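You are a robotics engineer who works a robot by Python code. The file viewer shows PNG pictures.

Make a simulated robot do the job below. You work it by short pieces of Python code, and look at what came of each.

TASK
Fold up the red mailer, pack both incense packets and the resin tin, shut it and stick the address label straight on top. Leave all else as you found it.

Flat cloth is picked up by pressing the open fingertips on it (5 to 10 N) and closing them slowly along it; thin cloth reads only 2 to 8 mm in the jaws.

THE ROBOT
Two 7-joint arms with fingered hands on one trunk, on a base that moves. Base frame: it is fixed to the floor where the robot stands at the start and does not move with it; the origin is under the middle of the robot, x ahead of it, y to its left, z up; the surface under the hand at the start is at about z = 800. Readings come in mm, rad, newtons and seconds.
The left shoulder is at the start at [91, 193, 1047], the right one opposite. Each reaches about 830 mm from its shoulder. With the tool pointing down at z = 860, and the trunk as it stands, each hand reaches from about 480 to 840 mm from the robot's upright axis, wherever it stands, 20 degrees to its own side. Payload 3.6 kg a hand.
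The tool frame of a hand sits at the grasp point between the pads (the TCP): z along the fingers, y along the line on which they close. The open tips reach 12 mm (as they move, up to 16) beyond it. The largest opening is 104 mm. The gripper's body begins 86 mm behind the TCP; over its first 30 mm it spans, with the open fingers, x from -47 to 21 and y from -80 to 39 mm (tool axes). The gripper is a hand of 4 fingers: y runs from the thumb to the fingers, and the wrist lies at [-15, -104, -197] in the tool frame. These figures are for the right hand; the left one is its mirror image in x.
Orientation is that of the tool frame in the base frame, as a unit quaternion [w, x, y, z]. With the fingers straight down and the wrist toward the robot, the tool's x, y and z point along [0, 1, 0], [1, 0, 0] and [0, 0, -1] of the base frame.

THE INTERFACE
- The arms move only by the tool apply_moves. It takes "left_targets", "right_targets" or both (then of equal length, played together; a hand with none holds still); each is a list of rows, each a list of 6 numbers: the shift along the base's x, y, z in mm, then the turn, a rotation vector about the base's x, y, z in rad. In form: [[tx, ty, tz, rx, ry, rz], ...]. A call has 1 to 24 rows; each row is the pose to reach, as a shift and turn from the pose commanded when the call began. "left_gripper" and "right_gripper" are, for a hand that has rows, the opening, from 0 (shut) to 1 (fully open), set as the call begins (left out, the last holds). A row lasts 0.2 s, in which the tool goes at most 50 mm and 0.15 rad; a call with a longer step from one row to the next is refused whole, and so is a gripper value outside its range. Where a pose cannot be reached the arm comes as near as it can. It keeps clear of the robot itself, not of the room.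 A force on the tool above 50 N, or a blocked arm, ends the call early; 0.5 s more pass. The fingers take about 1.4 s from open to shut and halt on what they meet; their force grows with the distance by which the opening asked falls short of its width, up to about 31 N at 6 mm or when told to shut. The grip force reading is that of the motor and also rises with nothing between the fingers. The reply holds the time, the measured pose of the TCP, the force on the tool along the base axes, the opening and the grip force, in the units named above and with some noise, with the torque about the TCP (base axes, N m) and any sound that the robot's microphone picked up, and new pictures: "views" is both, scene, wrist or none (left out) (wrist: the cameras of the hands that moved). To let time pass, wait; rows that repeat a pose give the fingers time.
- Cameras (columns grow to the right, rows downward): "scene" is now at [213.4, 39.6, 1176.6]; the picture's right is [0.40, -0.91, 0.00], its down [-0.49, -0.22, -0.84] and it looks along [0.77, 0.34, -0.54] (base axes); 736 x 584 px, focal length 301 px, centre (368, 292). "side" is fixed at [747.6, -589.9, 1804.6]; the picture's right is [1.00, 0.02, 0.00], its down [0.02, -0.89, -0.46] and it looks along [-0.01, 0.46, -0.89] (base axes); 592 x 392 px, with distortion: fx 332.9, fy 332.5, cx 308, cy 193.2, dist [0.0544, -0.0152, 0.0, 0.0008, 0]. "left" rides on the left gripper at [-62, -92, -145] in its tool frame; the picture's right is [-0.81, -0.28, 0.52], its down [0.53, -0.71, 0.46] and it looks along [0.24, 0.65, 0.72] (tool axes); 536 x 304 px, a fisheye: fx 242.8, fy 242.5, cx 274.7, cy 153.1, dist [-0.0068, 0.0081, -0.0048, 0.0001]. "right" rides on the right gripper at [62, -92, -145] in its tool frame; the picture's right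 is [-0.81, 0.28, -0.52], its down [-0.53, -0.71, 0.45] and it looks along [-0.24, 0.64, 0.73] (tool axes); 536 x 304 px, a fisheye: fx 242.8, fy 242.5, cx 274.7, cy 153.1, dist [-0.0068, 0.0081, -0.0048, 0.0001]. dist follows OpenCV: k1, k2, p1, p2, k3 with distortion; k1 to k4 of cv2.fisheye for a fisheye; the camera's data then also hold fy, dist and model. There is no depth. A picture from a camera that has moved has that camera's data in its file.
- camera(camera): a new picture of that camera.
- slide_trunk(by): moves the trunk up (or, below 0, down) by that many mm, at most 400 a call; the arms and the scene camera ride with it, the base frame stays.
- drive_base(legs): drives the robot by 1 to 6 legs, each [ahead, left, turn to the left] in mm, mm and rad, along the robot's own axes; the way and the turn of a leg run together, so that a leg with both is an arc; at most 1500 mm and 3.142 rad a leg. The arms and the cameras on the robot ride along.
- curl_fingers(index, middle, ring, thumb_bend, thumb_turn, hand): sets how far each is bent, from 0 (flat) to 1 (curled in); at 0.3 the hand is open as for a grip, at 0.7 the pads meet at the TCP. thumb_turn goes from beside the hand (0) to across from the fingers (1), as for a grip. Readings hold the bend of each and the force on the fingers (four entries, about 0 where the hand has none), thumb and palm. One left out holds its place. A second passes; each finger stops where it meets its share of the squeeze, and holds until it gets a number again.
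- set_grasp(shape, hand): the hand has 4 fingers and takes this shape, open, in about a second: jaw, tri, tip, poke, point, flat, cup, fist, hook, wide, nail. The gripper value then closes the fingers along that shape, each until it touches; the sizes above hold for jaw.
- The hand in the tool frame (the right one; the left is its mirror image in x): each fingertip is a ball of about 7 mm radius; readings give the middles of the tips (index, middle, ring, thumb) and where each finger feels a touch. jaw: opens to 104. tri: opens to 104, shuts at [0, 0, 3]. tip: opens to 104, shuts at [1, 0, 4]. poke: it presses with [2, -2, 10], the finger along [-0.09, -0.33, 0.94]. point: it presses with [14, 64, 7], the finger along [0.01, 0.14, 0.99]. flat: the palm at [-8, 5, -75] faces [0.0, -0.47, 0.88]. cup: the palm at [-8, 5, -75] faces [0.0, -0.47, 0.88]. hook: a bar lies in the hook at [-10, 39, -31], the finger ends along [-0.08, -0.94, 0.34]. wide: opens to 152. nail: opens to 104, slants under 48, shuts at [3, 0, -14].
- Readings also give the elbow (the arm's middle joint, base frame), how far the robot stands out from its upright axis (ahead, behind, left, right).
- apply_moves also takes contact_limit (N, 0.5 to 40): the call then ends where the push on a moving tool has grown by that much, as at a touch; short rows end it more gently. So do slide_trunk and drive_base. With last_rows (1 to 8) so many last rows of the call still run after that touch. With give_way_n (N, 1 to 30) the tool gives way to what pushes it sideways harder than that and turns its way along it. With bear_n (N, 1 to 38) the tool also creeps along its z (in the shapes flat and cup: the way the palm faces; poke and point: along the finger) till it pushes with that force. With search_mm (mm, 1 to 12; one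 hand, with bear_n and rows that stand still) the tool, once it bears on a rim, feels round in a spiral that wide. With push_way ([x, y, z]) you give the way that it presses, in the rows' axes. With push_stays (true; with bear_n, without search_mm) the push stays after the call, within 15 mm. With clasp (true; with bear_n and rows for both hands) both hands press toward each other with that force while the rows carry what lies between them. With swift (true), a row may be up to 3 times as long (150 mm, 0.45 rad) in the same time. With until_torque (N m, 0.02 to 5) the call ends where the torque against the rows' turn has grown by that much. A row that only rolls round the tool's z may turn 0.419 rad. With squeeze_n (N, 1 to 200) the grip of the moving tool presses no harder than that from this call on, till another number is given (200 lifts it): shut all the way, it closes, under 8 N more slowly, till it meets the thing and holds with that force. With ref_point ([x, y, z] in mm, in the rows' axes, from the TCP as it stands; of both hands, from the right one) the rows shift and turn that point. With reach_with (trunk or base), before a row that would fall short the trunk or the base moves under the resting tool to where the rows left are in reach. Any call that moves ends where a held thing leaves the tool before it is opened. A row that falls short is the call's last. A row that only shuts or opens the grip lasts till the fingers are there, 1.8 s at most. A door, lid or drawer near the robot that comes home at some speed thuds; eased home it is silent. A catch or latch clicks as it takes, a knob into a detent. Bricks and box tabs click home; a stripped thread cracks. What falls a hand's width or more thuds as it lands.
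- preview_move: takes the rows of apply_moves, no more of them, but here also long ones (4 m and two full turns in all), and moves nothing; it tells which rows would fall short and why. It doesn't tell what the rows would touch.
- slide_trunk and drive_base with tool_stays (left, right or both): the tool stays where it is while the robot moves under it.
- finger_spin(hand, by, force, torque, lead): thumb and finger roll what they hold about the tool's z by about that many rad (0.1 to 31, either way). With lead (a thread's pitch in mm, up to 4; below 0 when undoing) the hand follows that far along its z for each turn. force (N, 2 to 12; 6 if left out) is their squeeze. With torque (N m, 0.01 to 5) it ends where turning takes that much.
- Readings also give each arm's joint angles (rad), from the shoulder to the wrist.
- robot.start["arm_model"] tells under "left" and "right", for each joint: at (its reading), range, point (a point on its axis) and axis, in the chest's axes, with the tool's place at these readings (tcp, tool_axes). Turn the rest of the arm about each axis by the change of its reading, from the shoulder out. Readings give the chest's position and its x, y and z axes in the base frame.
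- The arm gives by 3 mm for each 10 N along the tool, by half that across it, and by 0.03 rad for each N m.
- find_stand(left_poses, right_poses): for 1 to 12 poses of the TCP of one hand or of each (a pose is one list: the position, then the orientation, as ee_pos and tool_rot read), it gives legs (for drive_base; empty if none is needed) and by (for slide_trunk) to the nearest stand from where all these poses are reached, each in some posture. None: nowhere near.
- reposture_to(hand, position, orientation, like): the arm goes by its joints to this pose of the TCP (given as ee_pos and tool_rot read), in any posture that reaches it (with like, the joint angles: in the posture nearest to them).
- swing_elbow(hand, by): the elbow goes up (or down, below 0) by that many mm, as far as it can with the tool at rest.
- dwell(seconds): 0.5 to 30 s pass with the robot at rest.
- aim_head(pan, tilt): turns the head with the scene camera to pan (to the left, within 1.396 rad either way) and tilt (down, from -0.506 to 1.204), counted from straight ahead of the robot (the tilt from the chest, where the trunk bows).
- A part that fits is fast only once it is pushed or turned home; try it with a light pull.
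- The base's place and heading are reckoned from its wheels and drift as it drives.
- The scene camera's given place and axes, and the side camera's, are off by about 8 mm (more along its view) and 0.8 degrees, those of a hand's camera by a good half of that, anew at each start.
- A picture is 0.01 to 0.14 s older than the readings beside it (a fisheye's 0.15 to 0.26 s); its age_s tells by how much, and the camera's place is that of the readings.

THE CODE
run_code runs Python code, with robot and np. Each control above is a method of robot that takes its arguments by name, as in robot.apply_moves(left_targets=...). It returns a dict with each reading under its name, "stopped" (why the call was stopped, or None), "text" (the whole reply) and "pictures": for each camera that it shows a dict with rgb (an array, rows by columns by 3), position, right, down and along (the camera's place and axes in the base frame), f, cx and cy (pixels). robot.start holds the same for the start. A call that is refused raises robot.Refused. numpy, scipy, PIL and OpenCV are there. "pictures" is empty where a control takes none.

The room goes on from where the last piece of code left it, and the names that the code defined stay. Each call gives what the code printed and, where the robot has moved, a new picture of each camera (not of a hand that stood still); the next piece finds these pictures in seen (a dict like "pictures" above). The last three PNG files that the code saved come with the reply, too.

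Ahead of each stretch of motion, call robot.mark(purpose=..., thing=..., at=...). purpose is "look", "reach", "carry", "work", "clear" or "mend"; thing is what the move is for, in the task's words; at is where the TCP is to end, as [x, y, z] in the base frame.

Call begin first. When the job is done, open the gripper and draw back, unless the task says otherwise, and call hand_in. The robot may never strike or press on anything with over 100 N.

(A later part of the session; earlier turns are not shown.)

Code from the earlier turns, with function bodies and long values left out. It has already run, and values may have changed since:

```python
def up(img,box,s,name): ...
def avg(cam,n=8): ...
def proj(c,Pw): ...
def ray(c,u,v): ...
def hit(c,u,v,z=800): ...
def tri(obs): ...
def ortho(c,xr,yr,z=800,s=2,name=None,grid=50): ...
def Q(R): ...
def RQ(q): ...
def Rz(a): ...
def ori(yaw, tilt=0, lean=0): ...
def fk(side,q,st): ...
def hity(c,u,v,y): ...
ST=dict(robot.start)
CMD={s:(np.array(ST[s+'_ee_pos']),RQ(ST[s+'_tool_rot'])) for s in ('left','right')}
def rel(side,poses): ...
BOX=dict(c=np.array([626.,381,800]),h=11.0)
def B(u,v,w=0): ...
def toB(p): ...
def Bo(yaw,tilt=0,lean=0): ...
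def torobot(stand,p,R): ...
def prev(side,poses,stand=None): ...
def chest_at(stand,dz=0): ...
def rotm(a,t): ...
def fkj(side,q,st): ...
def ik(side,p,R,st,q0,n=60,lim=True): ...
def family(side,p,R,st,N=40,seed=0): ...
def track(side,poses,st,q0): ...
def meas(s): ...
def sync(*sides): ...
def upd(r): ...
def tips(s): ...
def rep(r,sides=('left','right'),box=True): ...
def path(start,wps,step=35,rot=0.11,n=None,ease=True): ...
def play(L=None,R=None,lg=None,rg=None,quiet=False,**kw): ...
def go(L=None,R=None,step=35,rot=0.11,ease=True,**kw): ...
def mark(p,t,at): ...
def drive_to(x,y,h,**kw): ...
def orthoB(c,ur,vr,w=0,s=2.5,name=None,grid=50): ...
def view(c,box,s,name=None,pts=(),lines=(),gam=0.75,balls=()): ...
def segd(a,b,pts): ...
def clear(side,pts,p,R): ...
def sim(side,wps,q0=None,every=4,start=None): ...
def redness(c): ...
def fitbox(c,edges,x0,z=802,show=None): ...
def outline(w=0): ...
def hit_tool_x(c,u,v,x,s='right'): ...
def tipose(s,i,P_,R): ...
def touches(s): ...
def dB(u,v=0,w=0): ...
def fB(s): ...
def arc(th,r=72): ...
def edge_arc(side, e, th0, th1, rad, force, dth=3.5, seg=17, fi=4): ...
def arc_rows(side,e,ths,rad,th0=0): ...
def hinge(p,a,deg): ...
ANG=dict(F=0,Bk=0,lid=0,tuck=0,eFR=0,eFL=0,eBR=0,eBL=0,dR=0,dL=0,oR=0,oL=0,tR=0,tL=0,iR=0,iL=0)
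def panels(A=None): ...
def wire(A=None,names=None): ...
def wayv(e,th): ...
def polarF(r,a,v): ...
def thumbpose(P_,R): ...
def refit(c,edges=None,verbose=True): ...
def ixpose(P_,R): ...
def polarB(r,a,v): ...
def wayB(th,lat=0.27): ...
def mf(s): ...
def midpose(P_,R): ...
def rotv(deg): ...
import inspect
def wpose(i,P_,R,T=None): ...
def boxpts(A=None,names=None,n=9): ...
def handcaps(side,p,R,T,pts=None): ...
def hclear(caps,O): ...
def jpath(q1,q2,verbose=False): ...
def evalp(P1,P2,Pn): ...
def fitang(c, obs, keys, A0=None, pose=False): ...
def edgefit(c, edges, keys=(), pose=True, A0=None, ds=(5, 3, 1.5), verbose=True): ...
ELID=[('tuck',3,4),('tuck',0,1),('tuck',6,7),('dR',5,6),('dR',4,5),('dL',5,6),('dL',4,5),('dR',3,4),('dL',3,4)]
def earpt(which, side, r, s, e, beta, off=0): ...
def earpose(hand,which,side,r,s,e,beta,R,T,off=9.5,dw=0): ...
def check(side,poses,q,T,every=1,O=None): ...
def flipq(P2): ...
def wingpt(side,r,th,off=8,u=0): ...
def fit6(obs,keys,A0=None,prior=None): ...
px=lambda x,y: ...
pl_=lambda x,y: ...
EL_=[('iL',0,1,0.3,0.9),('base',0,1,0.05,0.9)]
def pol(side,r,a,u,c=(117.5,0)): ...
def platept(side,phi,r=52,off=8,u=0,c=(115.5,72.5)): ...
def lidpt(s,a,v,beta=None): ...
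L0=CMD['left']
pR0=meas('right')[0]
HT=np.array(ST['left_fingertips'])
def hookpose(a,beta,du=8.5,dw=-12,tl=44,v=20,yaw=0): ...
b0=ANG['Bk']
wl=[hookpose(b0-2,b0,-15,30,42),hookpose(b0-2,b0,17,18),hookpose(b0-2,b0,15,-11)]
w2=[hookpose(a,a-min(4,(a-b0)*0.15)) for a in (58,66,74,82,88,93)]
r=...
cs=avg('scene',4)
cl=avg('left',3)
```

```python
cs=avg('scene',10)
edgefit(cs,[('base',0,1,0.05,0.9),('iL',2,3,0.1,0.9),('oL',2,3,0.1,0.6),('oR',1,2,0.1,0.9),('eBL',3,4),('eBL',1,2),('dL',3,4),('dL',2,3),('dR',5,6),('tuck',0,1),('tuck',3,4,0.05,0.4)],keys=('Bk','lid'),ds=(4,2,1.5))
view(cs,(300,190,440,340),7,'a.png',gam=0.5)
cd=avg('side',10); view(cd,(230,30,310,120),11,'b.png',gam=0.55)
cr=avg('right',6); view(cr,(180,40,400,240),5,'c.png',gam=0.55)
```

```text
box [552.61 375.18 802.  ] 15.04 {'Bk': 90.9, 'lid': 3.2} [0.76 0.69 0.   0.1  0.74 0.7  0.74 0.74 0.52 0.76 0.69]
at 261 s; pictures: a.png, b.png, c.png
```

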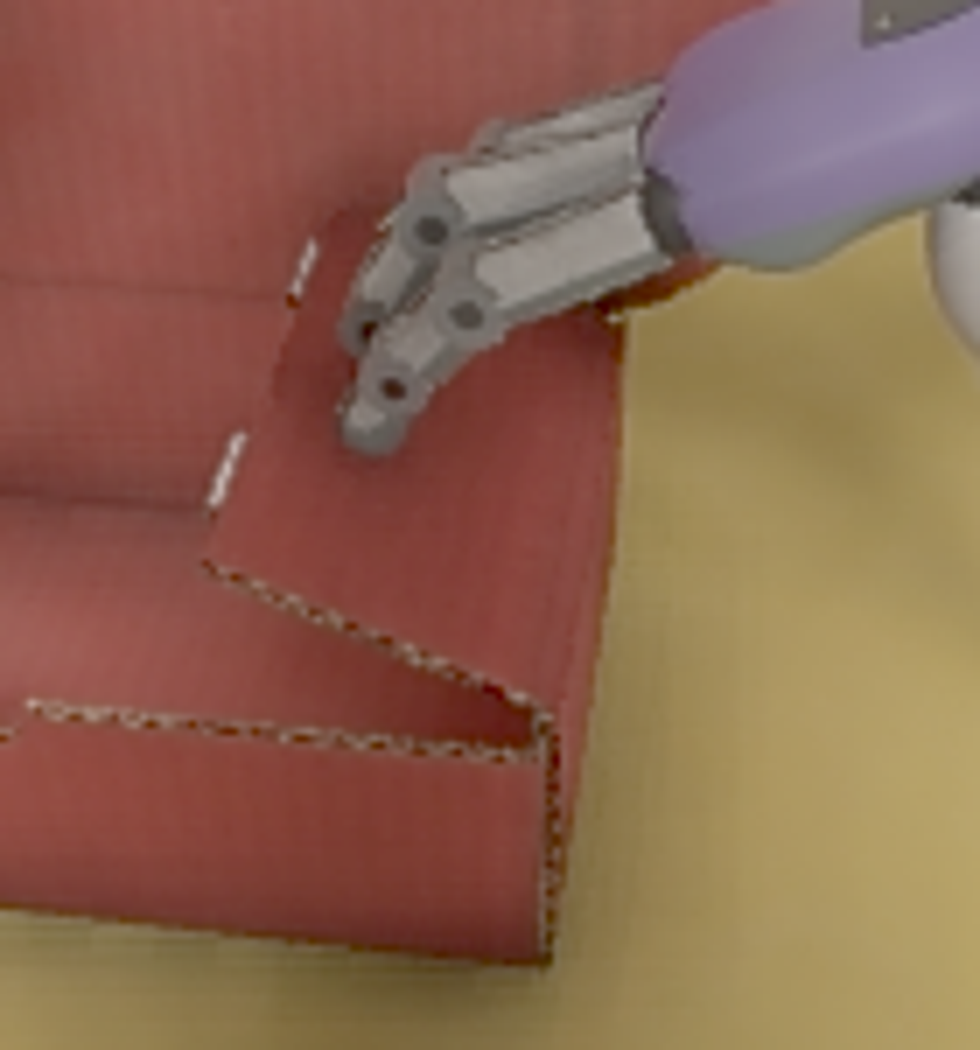

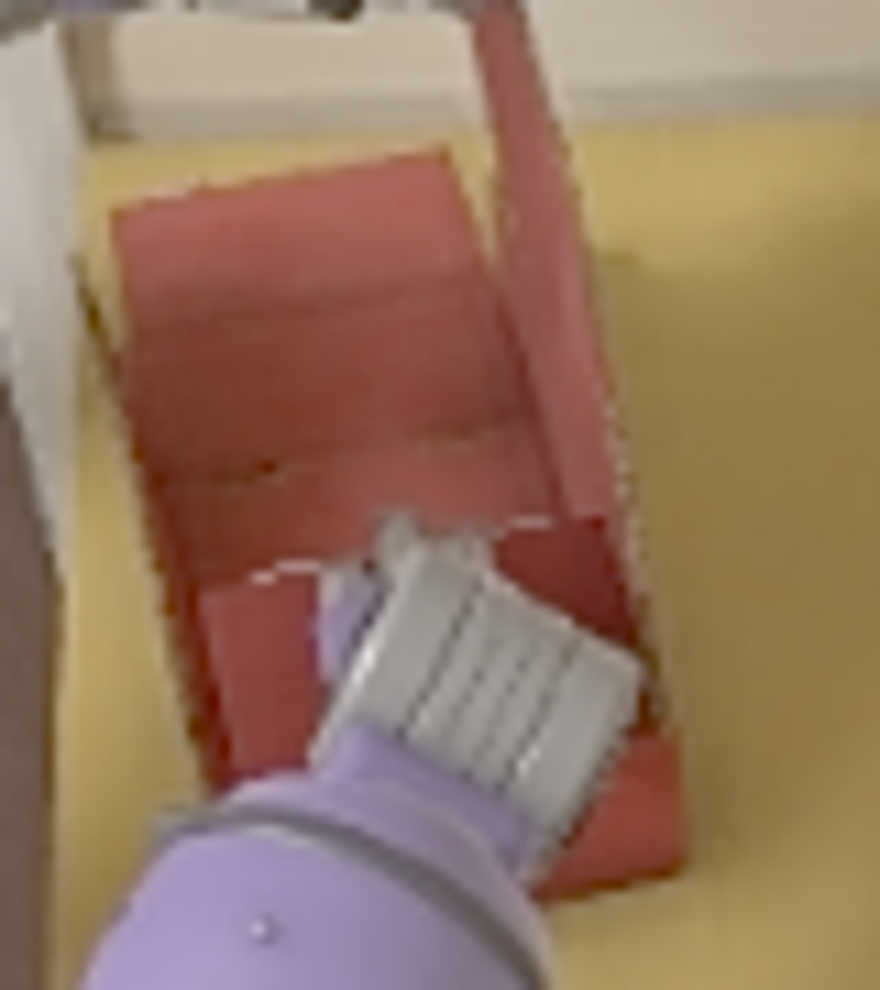

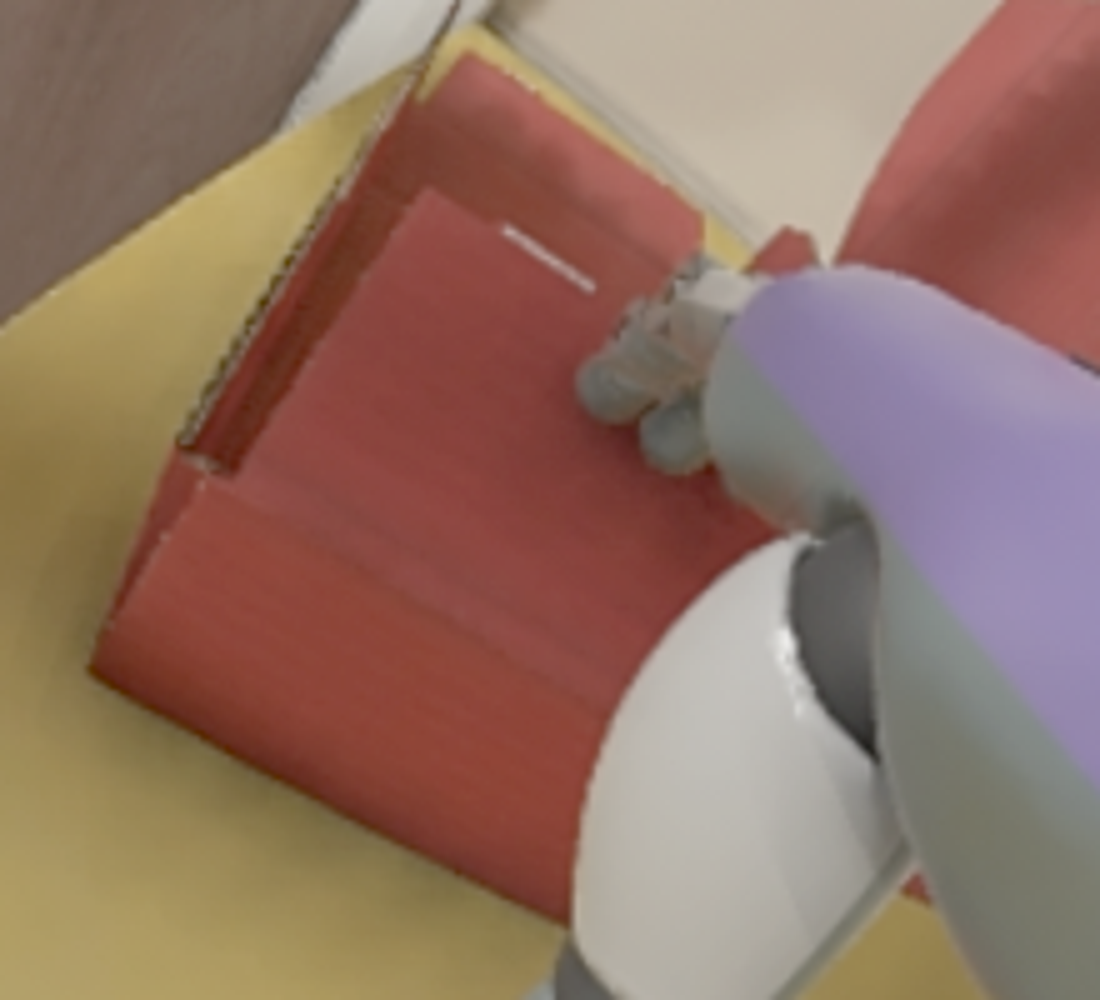

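```python
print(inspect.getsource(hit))
pz=lambda x,y:(300+x/7-0.5,190+y/7-0.5)
print('front right bottom',toB(hit(cs,pz(550,966),800)),'outer top back',toB(hit(cs,pz(622,322),875)),'front wall top right',toB(hit(cs,pz(540,755),873)),'plate far front',toB(hit(cs,pz(205,563),899)))
ANG.update(oR=92,tR=50,iR=18,F=84)
view(cs,(300,190,440,340),7,'a.png',gam=0.5,lines=wire(names=['base','oR','iR','F','Bk']),balls=tips('right'))
print([toB(t).round(1) for t in tips('right')], toB(meas('right')[0]))
```

```text
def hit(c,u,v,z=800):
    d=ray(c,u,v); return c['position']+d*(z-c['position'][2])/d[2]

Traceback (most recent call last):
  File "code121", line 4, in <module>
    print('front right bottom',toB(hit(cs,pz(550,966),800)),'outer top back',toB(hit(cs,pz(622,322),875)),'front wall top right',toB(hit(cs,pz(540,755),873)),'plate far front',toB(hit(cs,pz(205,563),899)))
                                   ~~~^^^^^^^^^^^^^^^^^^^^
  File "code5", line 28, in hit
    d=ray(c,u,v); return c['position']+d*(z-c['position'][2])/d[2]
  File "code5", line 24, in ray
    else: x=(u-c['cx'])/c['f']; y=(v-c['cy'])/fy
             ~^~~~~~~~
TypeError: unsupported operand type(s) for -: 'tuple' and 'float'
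at 261 s; pictures: none, as the robot has not moved
```

```python
print('front right bottom',toB(hit(cs,*pz(550,966),800)),'outer top back',toB(hit(cs,*pz(622,322),875)),'front wall top right',toB(hit(cs,*pz(540,755),873)),'plate far front',toB(hit(cs,*pz(205,563),899)))
ANG.update(oR=92,tR=50,iR=18,F=84)
view(cs,(300,190,440,340),7,'a.png',gam=0.5,lines=wire(names=['base','oR','iR','F','Bk']),balls=tips('right'))
print([toB(t).round(1) for t in tips('right')], toB(meas('right')[0]))
```

```text
front right bottom [ -70.56 -118.59   -2.  ] outer top back [  74.6  -116.26   73.  ] front wall top right [ -79.33 -116.07   71.  ] plate far front [-62.24 -47.    97.  ]
[array([-19.1, -74.4, 100.6]), array([ -2.4, -74.1,  97.4]), array([ 14.9, -74.8, 102.5]), array([ -17.8, -239.8,   83.4])] [ -15.51 -155.59   76.6 ]
at 261 s; pictures: a.png
```

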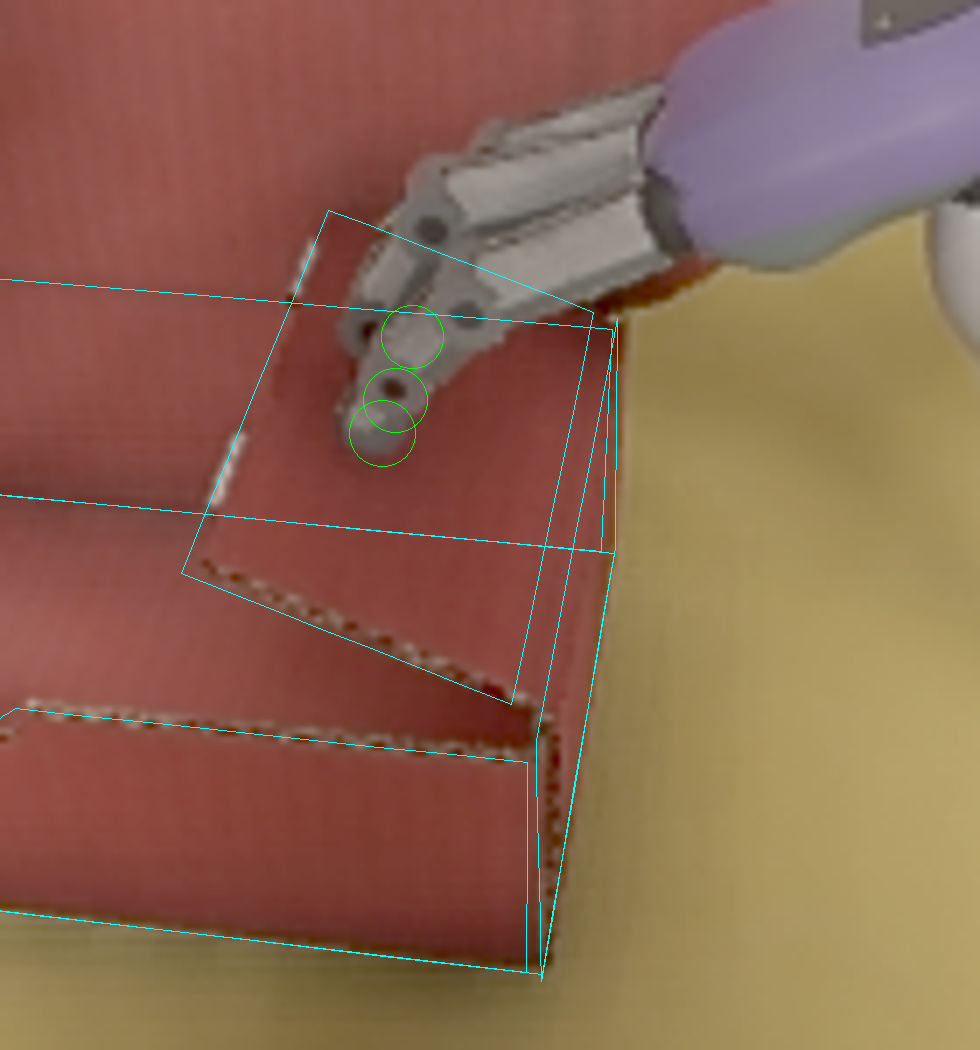

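```python
BOX['c']=np.array([555.0,372.2,802]); BOX['h']=15.3
def midtip(g,sx=1): return np.array([-11*sx,g/2+7.5,np.interp(g,[0,51,104,128,152],[4,4,4,-2,-13])])
rows=[]
for k in range(1,9):
    g=max(52,152-73*0.2*k); f=min(1,k/8); ph=71+(102-71)*f; R_=Bo(88+2*f,5+5*f)
    rows.append((platept(-1,ph,r=51,u=-4)-R_@midtip(g),R_))
print([toB(p).round(0) for p,_ in rows])
mark('work','roll over the right inner wall',rows[-1][0])
r=play(R=rows,rg=52/152,squeeze_n=15); print(ST['right_fingertips'],[toB(t).round(0) for t in tips('right')],ST['left_finger forces'])
cs=avg('scene',5); view(cs,(300,190,440,340),7,'a.png',gam=0.5,lines=wire({'oR':90,'tR':85,'iR':17},names=['base','oR','iR']))
cr=avg('right',3); view(cr,(180,40,400,260),4.5,'c.png',gam=0.55)
```

```text
[array([ -17., -143.,   80.]), array([ -17., -135.,   82.]), array([ -16., -127.,   83.]), array([ -16., -119.,   80.]), array([ -16., -111.,   77.]), array([ -15., -104.,   75.]), array([-15., -98.,  72.]), array([-15., -98.,  68.])]
  >> right joints allow a turn about the tool's z of: [1.92, -1.222]
 right: t=263.4 p=[567.3 274.2 870. ] box=[-14.  -97.8  68. ] err=[1.  0.1 0.2] 0.004 F=[-0.7, 1.0, 2.8] gap=54.5 g=14.8 ff=[0.6, 1.2, 0.0, 0.0, 0.0, 0.0]
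     q=[2.051, 0.546, -1.353, 1.431, 1.932, -1.026, -0.705] elbow=[500.8, -114.9, 1015.7]
     right_touch [[9.2, 32.0, 12.0], [-11.4, 32.0, 11.4], None, None]
[[5.4, 30.2, 3.6], [-11.2, 33.3, 3.0], [-27.9, 33.8, 0.3], [0.3, -36.3, 2.8]] [array([-19., -67.,  70.]), array([ -3., -64.,  71.]), array([ 14., -64.,  74.]), array([ -14., -133.,   59.])] [0.0, 0.0, 0.2, 0.1, 0.0, 0.0]
at 264 s; pictures: scene, right, side, a.png, c.png
```

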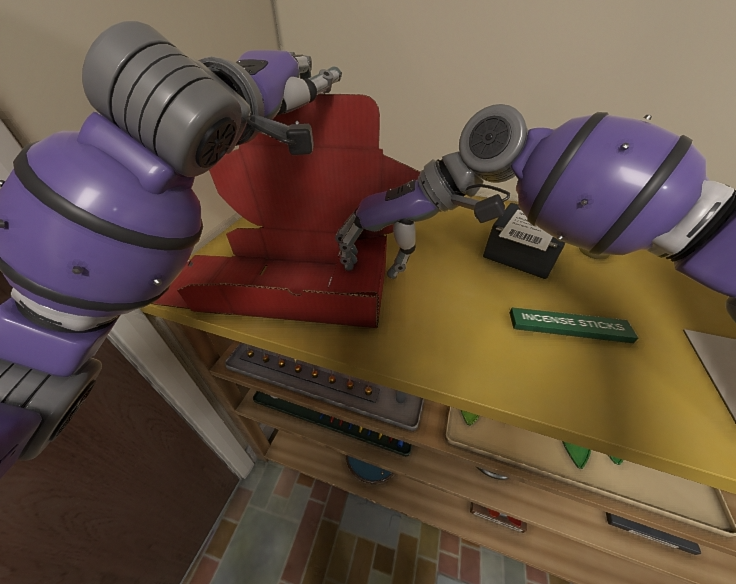

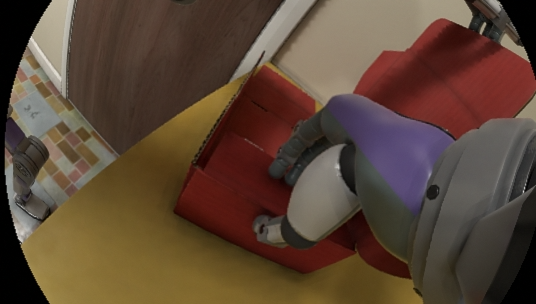

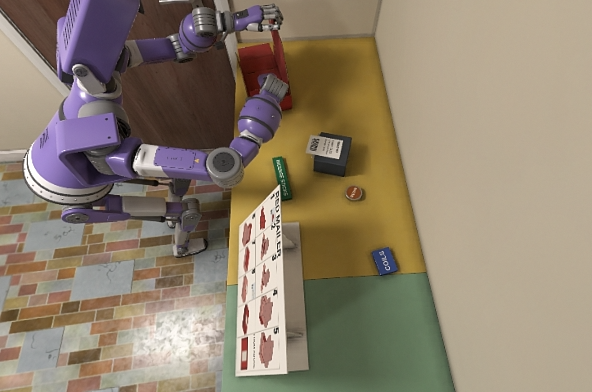

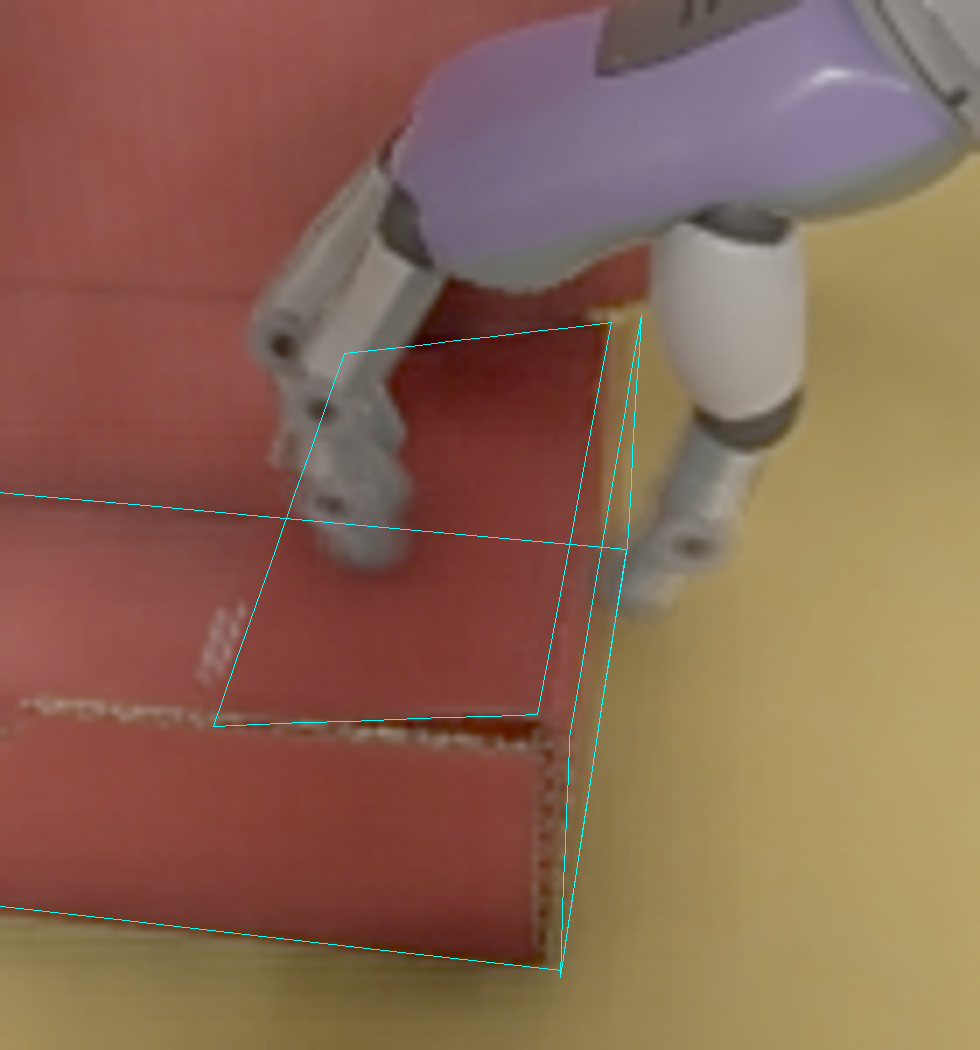

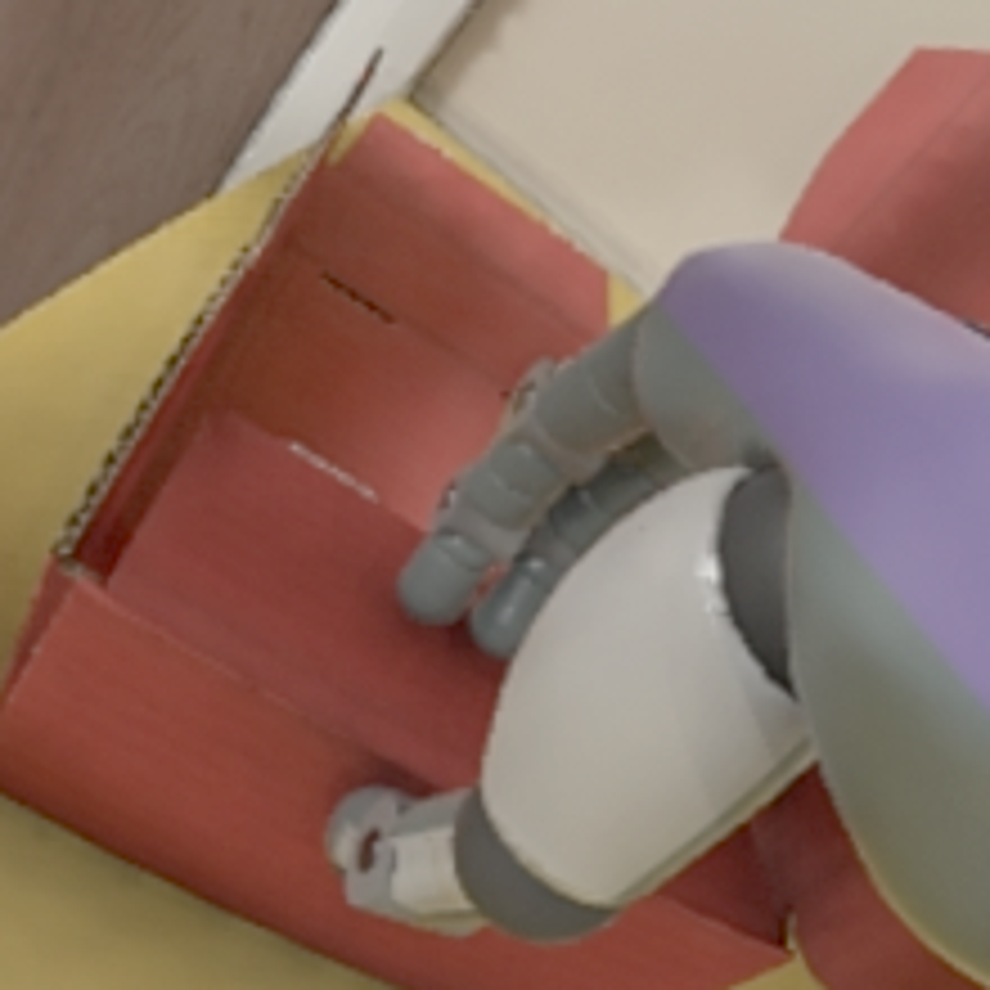

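```python
BOX['c']=np.array([554.0,374.0,802]); BOX['h']=15.2
print(toB(meas('right')[0]))
wp=[(B(-12,-97.5,56),Bo(90,7)),(B(-10,-98,42),Bo(90,3))]
mark('work','roll over the right inner wall',wp[-1][0])
r=go(R=wp,step=6,rg=40/152); print(ST['right_fingertips'],[toB(t).round(0) for t in tips('right')],ST['left_finger forces'])
cs=avg('scene',5); view(cs,(300,190,440,340),7,'a.png',gam=0.5,lines=wire({'oR':90,'tR':95,'iR':40},names=['base','oR','iR']))
cr=avg('right',3); view(cr,(150,40,400,290),4,'c.png',gam=0.55)
```

```text
[-13.33 -99.8   68.  ]
  >> right joints allow a turn about the tool's z of: [1.92, -1.047]
 right: t=265.6 p=[569.7 277.6 844.8] box=[-10.1 -97.1  42.8] err=[-0.3  0.8  0.8] 0.004 F=[0.4, -1.4, 4.2] gap=36.6 g=1.8 ff=[1.1, 1.0, 0.7, 0.0, 2.0, 0.0]
     q=[2.094, 0.485, -1.443, 1.381, 1.876, -1.052, -0.663] elbow=[501.9, -95.4, 1021.4]
     right_touch [[6.0, 20.9, 7.1], [-13.0, 22.3, 8.7], [-27.9, 17.8, 3.4], [-0.8, -18.3, 2.6]]
[[6.5, 24.1, 3.8], [-10.8, 25.4, 2.4], [-28.6, 22.8, 0.1], [0.5, -24.8, 3.3]] [array([-17., -73.,  40.]), array([  1., -72.,  42.]), array([ 18., -74.,  44.]), array([ -11., -122.,   38.])] [0.1, 0.0, 0.2, 0.0, 0.0, 0.0]
at 266 s; pictures: scene, right, side, a.png, c.png
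```

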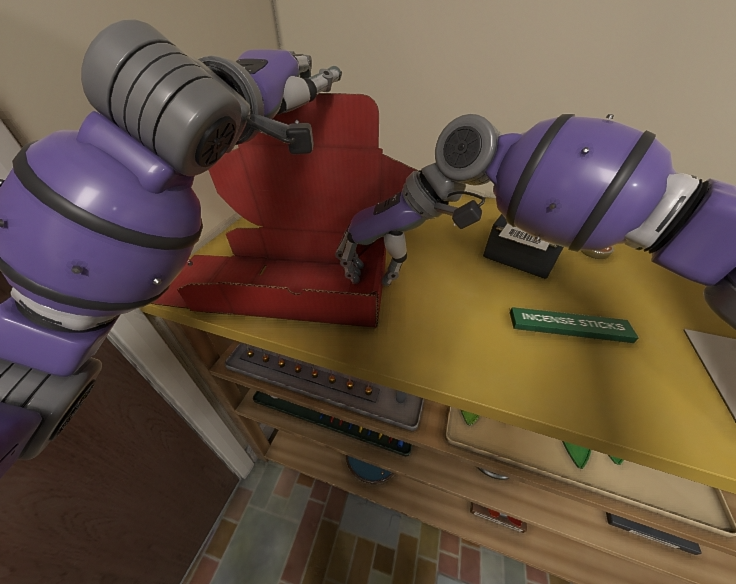

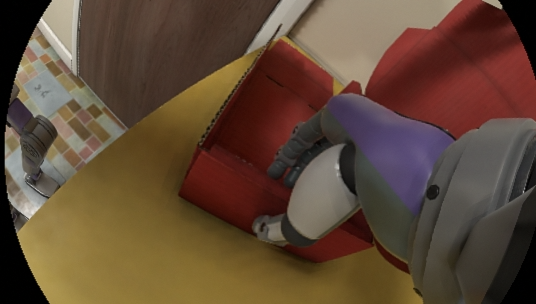

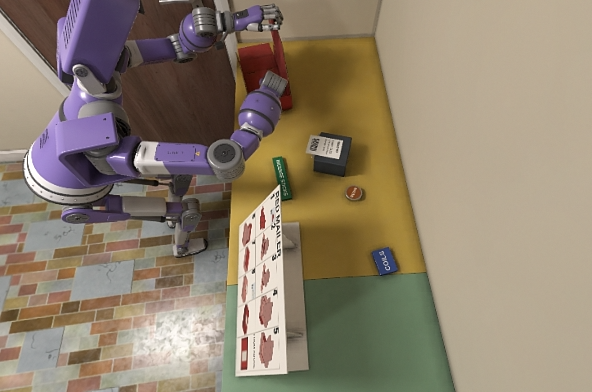

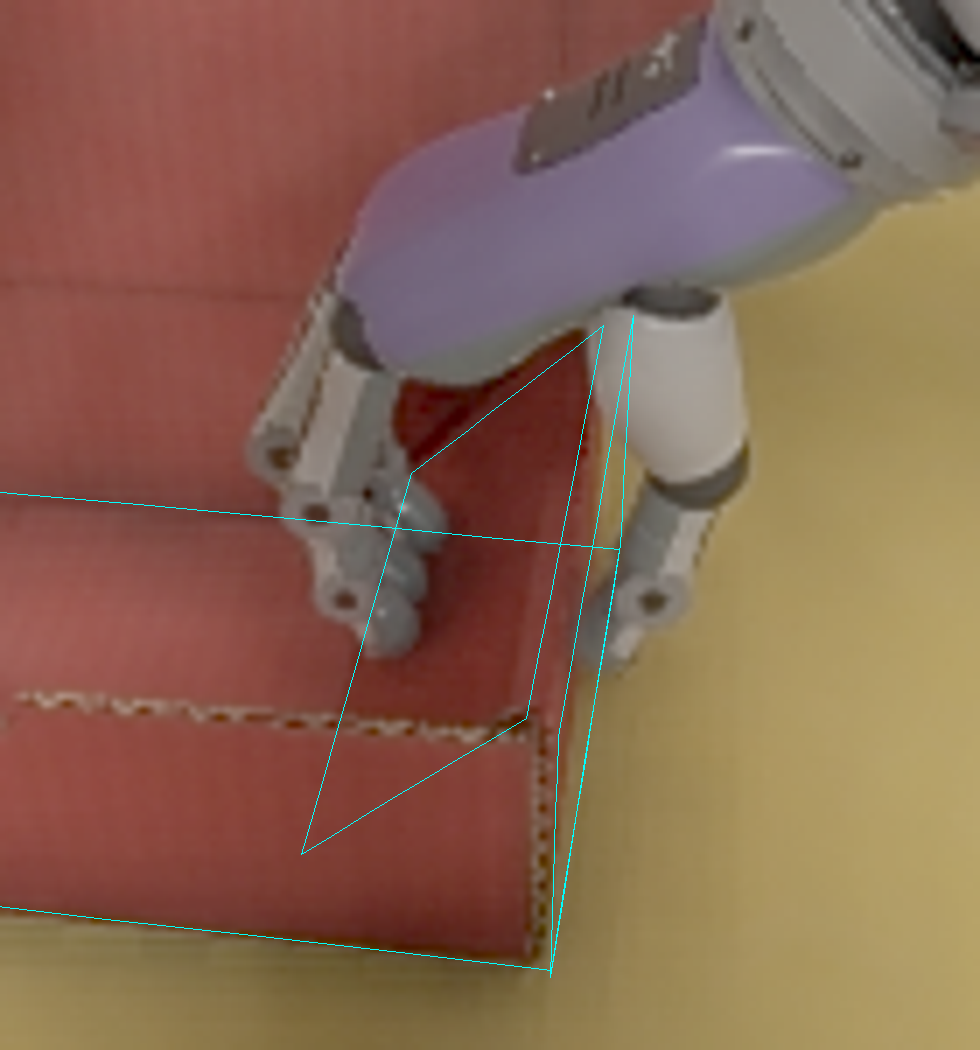

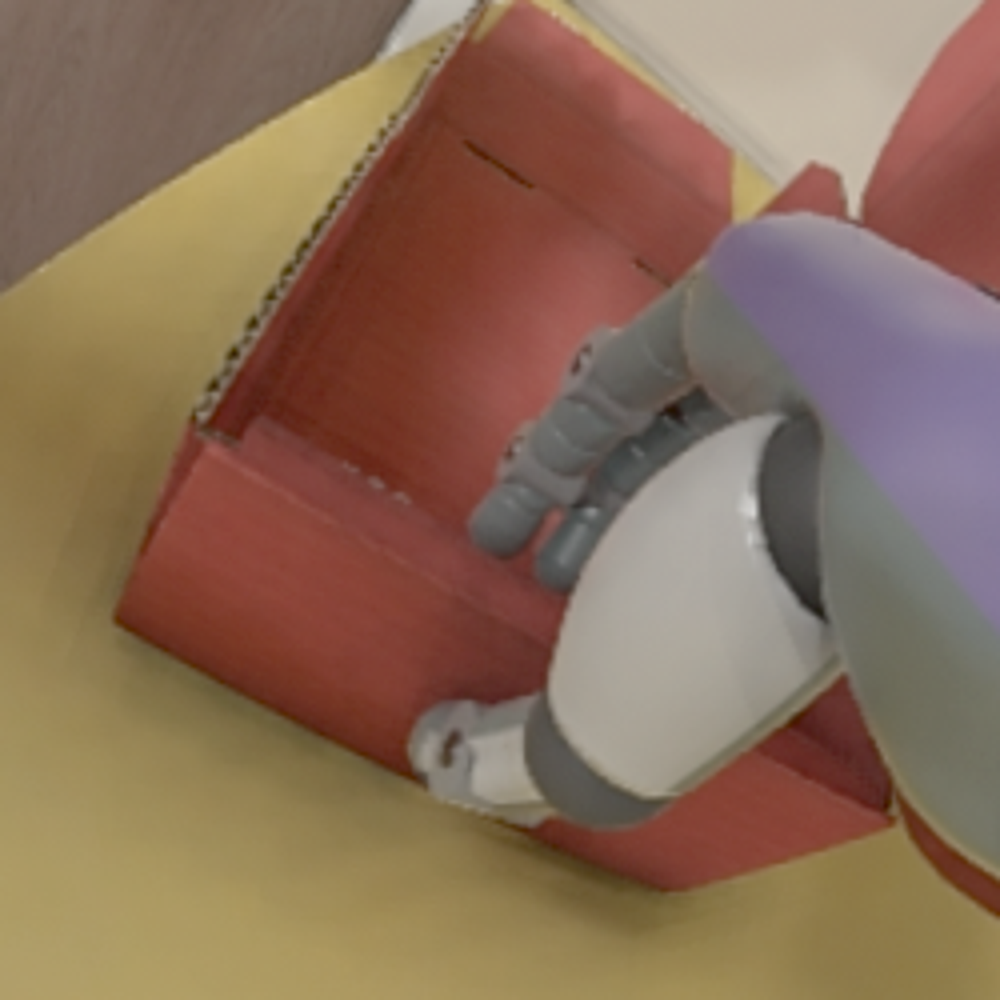

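```python
R_=Bo(90,0)
rows=[(B(-9.5,-101,40),Bo(90,2.2)),(B(-9,-106,38),Bo(90,1.4)),(B(-9,-110,36),Bo(90,0.7)),(B(-9,-111,35),R_),(B(-9,-111,35),R_)]
mark('work','press the right inner wall out against the ears',rows[-1][0])
r=play(R=rows,rg=0.0,squeeze_n=12); print(ST['right_fingertips'],[toB(t).round(0) for t in tips('right')],ST['left_finger forces'])
cs=avg('scene',5); view(cs,(300,190,440,340),7,'a.png',gam=0.5)
cr=avg('right',3); view(cr,(150,40,400,290),4,'c.png',gam=0.55)
```

```text
>> right joints allow a turn about the tool's z of: [3.316, -1.047]
 right: t=267.1 p=[575.8 265.5 838.7] box=[  -7.4 -110.4   36.7] err=[1.4 1.  1.7] 0.009 F=[-0.9, 1.0, 3.4] gap=25.3 g=11.9 ff=[4.4, 2.8, 1.4, 0.0, 7.9, 0.1]
     q=[2.101, 0.487, -1.459, 1.372, 1.859, -1.089, -0.665] elbow=[501.9, -98.4, 1021.5]
     right_touch [[4.7, 13.6, 4.9], [-10.8, 13.3, 4.5], [-26.8, 13.0, 2.1], [1.0, -8.4, 2.6]]
[[5.5, 17.9, 3.3], [-11.5, 19.1, 2.2], [-27.1, 17.1, 0.1], [1.4, -15.0, 1.9]] [array([-13., -93.,  33.]), array([  4., -91.,  35.]), array([ 20., -93.,  37.]), array([  -9., -125.,   35.])] [0.1, 0.0, 0.2, 0.0, 0.0, 0.1]
at 267 s; pictures: scene, right, side, a.png, c.png
```

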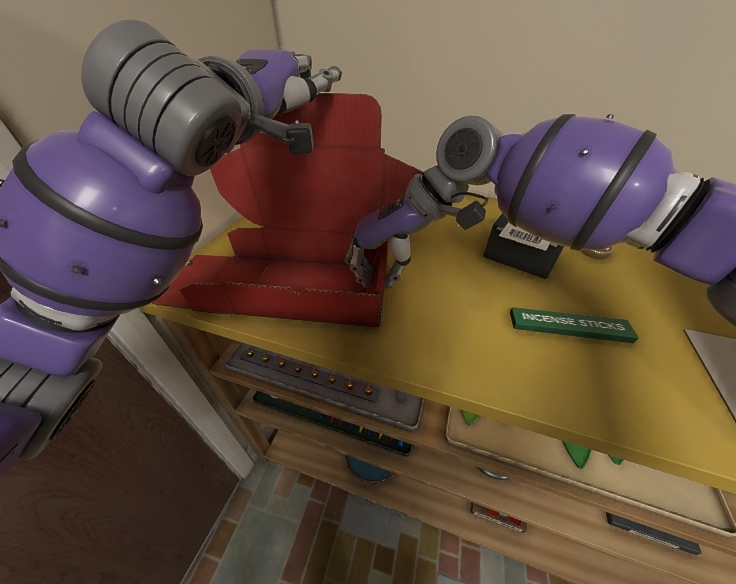

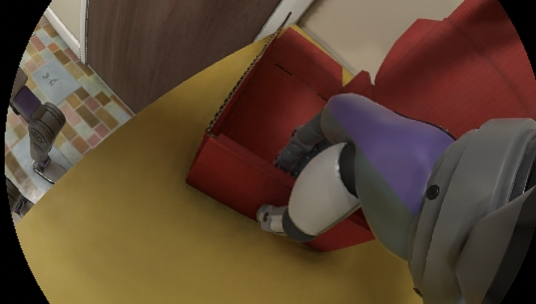

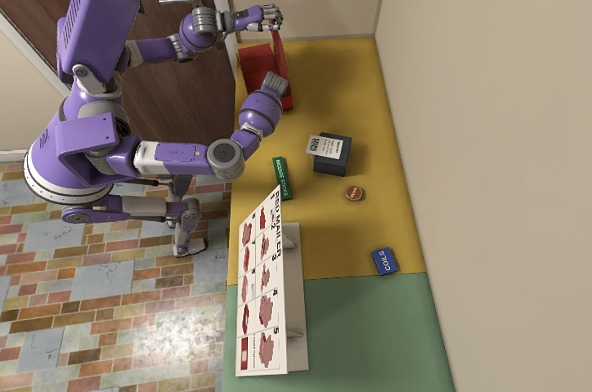

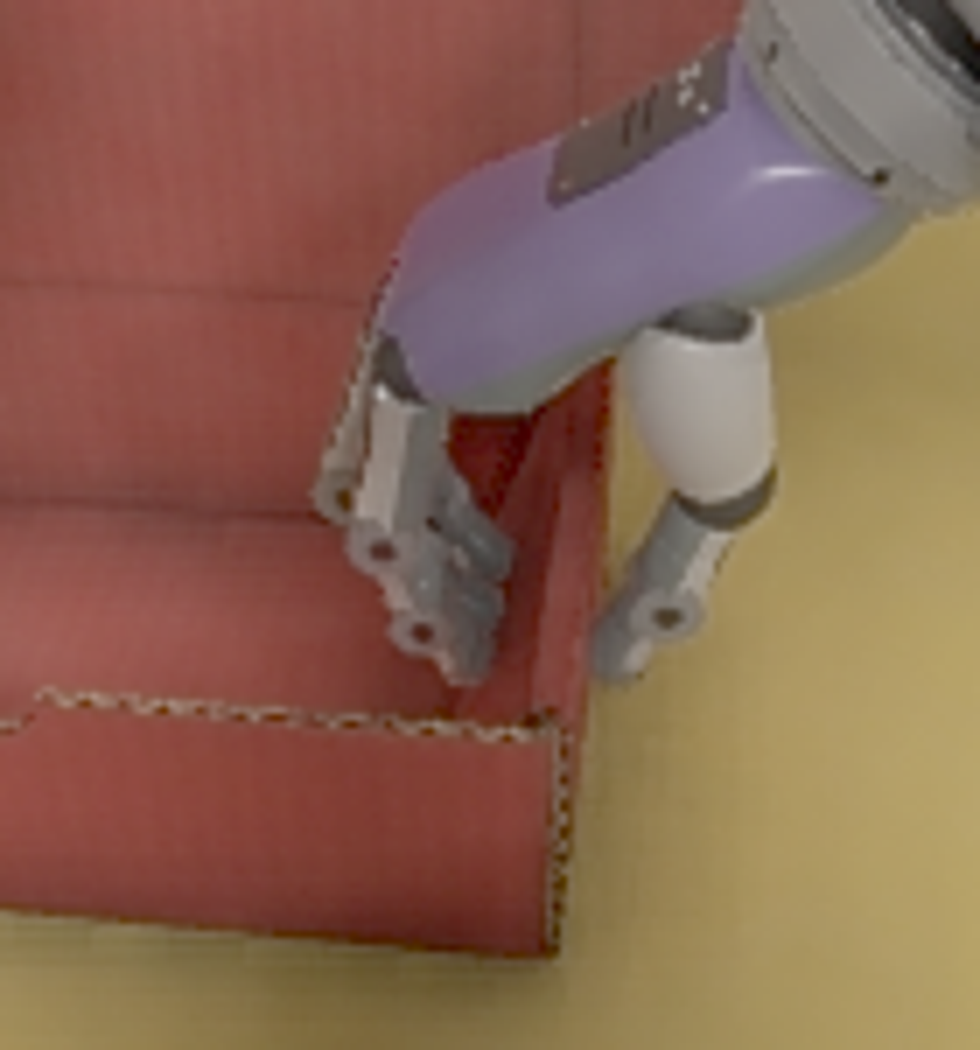

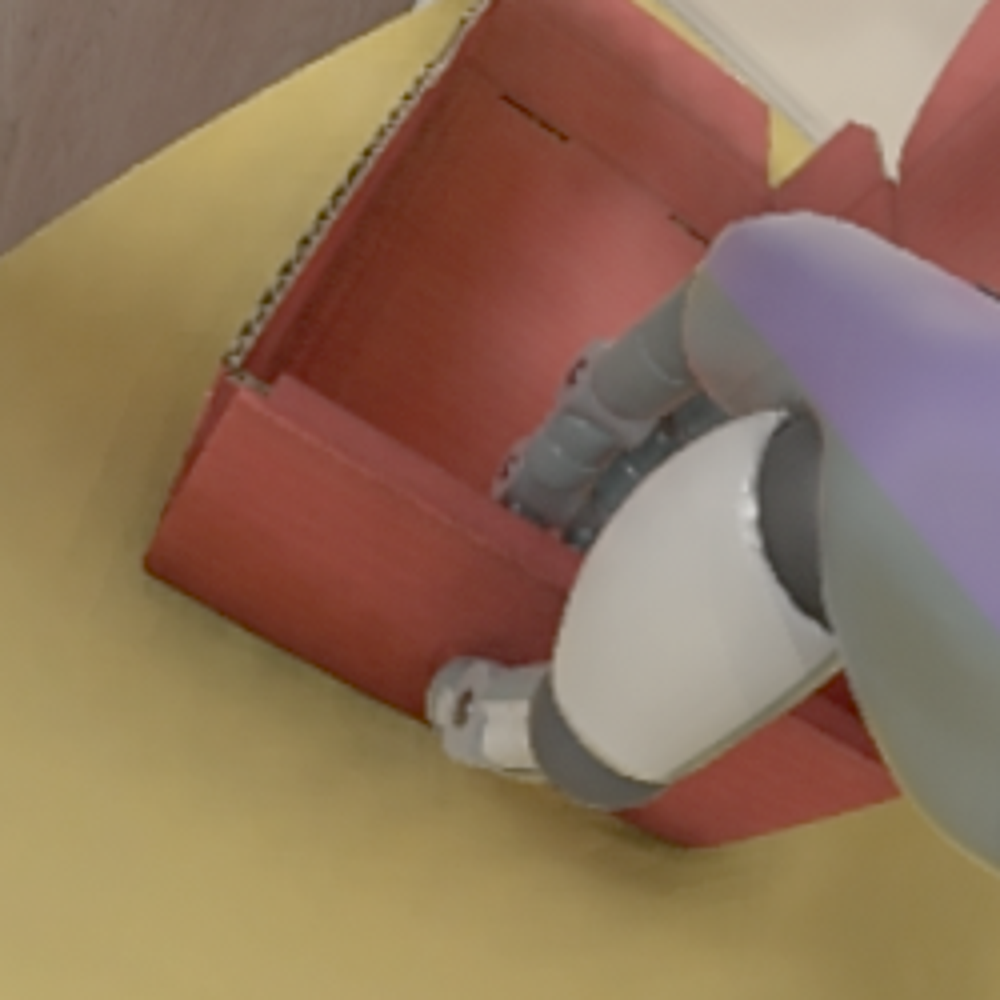

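```python
sync('right'); pb=toB(CMD['right'][0])
rows=[(B(pb[0],pb[1]-d,pb[2]+z),Bo(90,t_)) for d,z,t_ in[(0,0.5,3),(1,1.0,6),(2,1.5,9),(3,1.5,11),(3.5,1.5,11)]]
mark('work','press the right inner wall out against the ears',rows[-1][0])
r=play(R=rows,rg=0.0,squeeze_n=20); print(ST['right_fingertips'],[toB(t).round(0) for t in tips('right')],ST['left_finger forces'])
cs=avg('scene',5); view(cs,(300,190,440,340),7,'a.png',gam=0.5)
cr=avg('right',3); view(cr,(150,40,400,290),4,'c.png',gam=0.55)
```

```text
>> right joints allow a turn about the tool's z of: [3.142, -1.222]
 right: t=268.6 p=[575.6 261.8 837.6] box=[  -8.6 -113.9   35.6] err=[-1.1 -0.3 -2.6] 0.015 F=[-0.3, 0.8, 3.5] gap=21.6 g=19.4 ff=[8.6, 5.1, 2.3, 0.0, 16.9, 0.0]
     q=[1.993, 0.572, -1.36, 1.414, 1.941, -1.005, -0.775] elbow=[496.4, -127.2, 997.7]
     right_touch [[4.5, 13.3, 3.7], [-11.5, 13.6, 3.8], [-28.0, 12.6, -0.1], [0.0, -7.3, 2.1]]
[[4.9, 17.6, 3.3], [-12.4, 18.3, 3.9], [-27.1, 17.1, 0.1], [0.2, -12.3, 1.5]] [array([-13., -96.,  36.]), array([  4., -95.,  35.]), array([ 19., -97.,  38.]), array([  -9., -126.,   32.])] [0.1, 0.0, 0.4, 0.0, 0.1, 0.0]
at 269 s; pictures: scene, right, side, a.png, c.png
```

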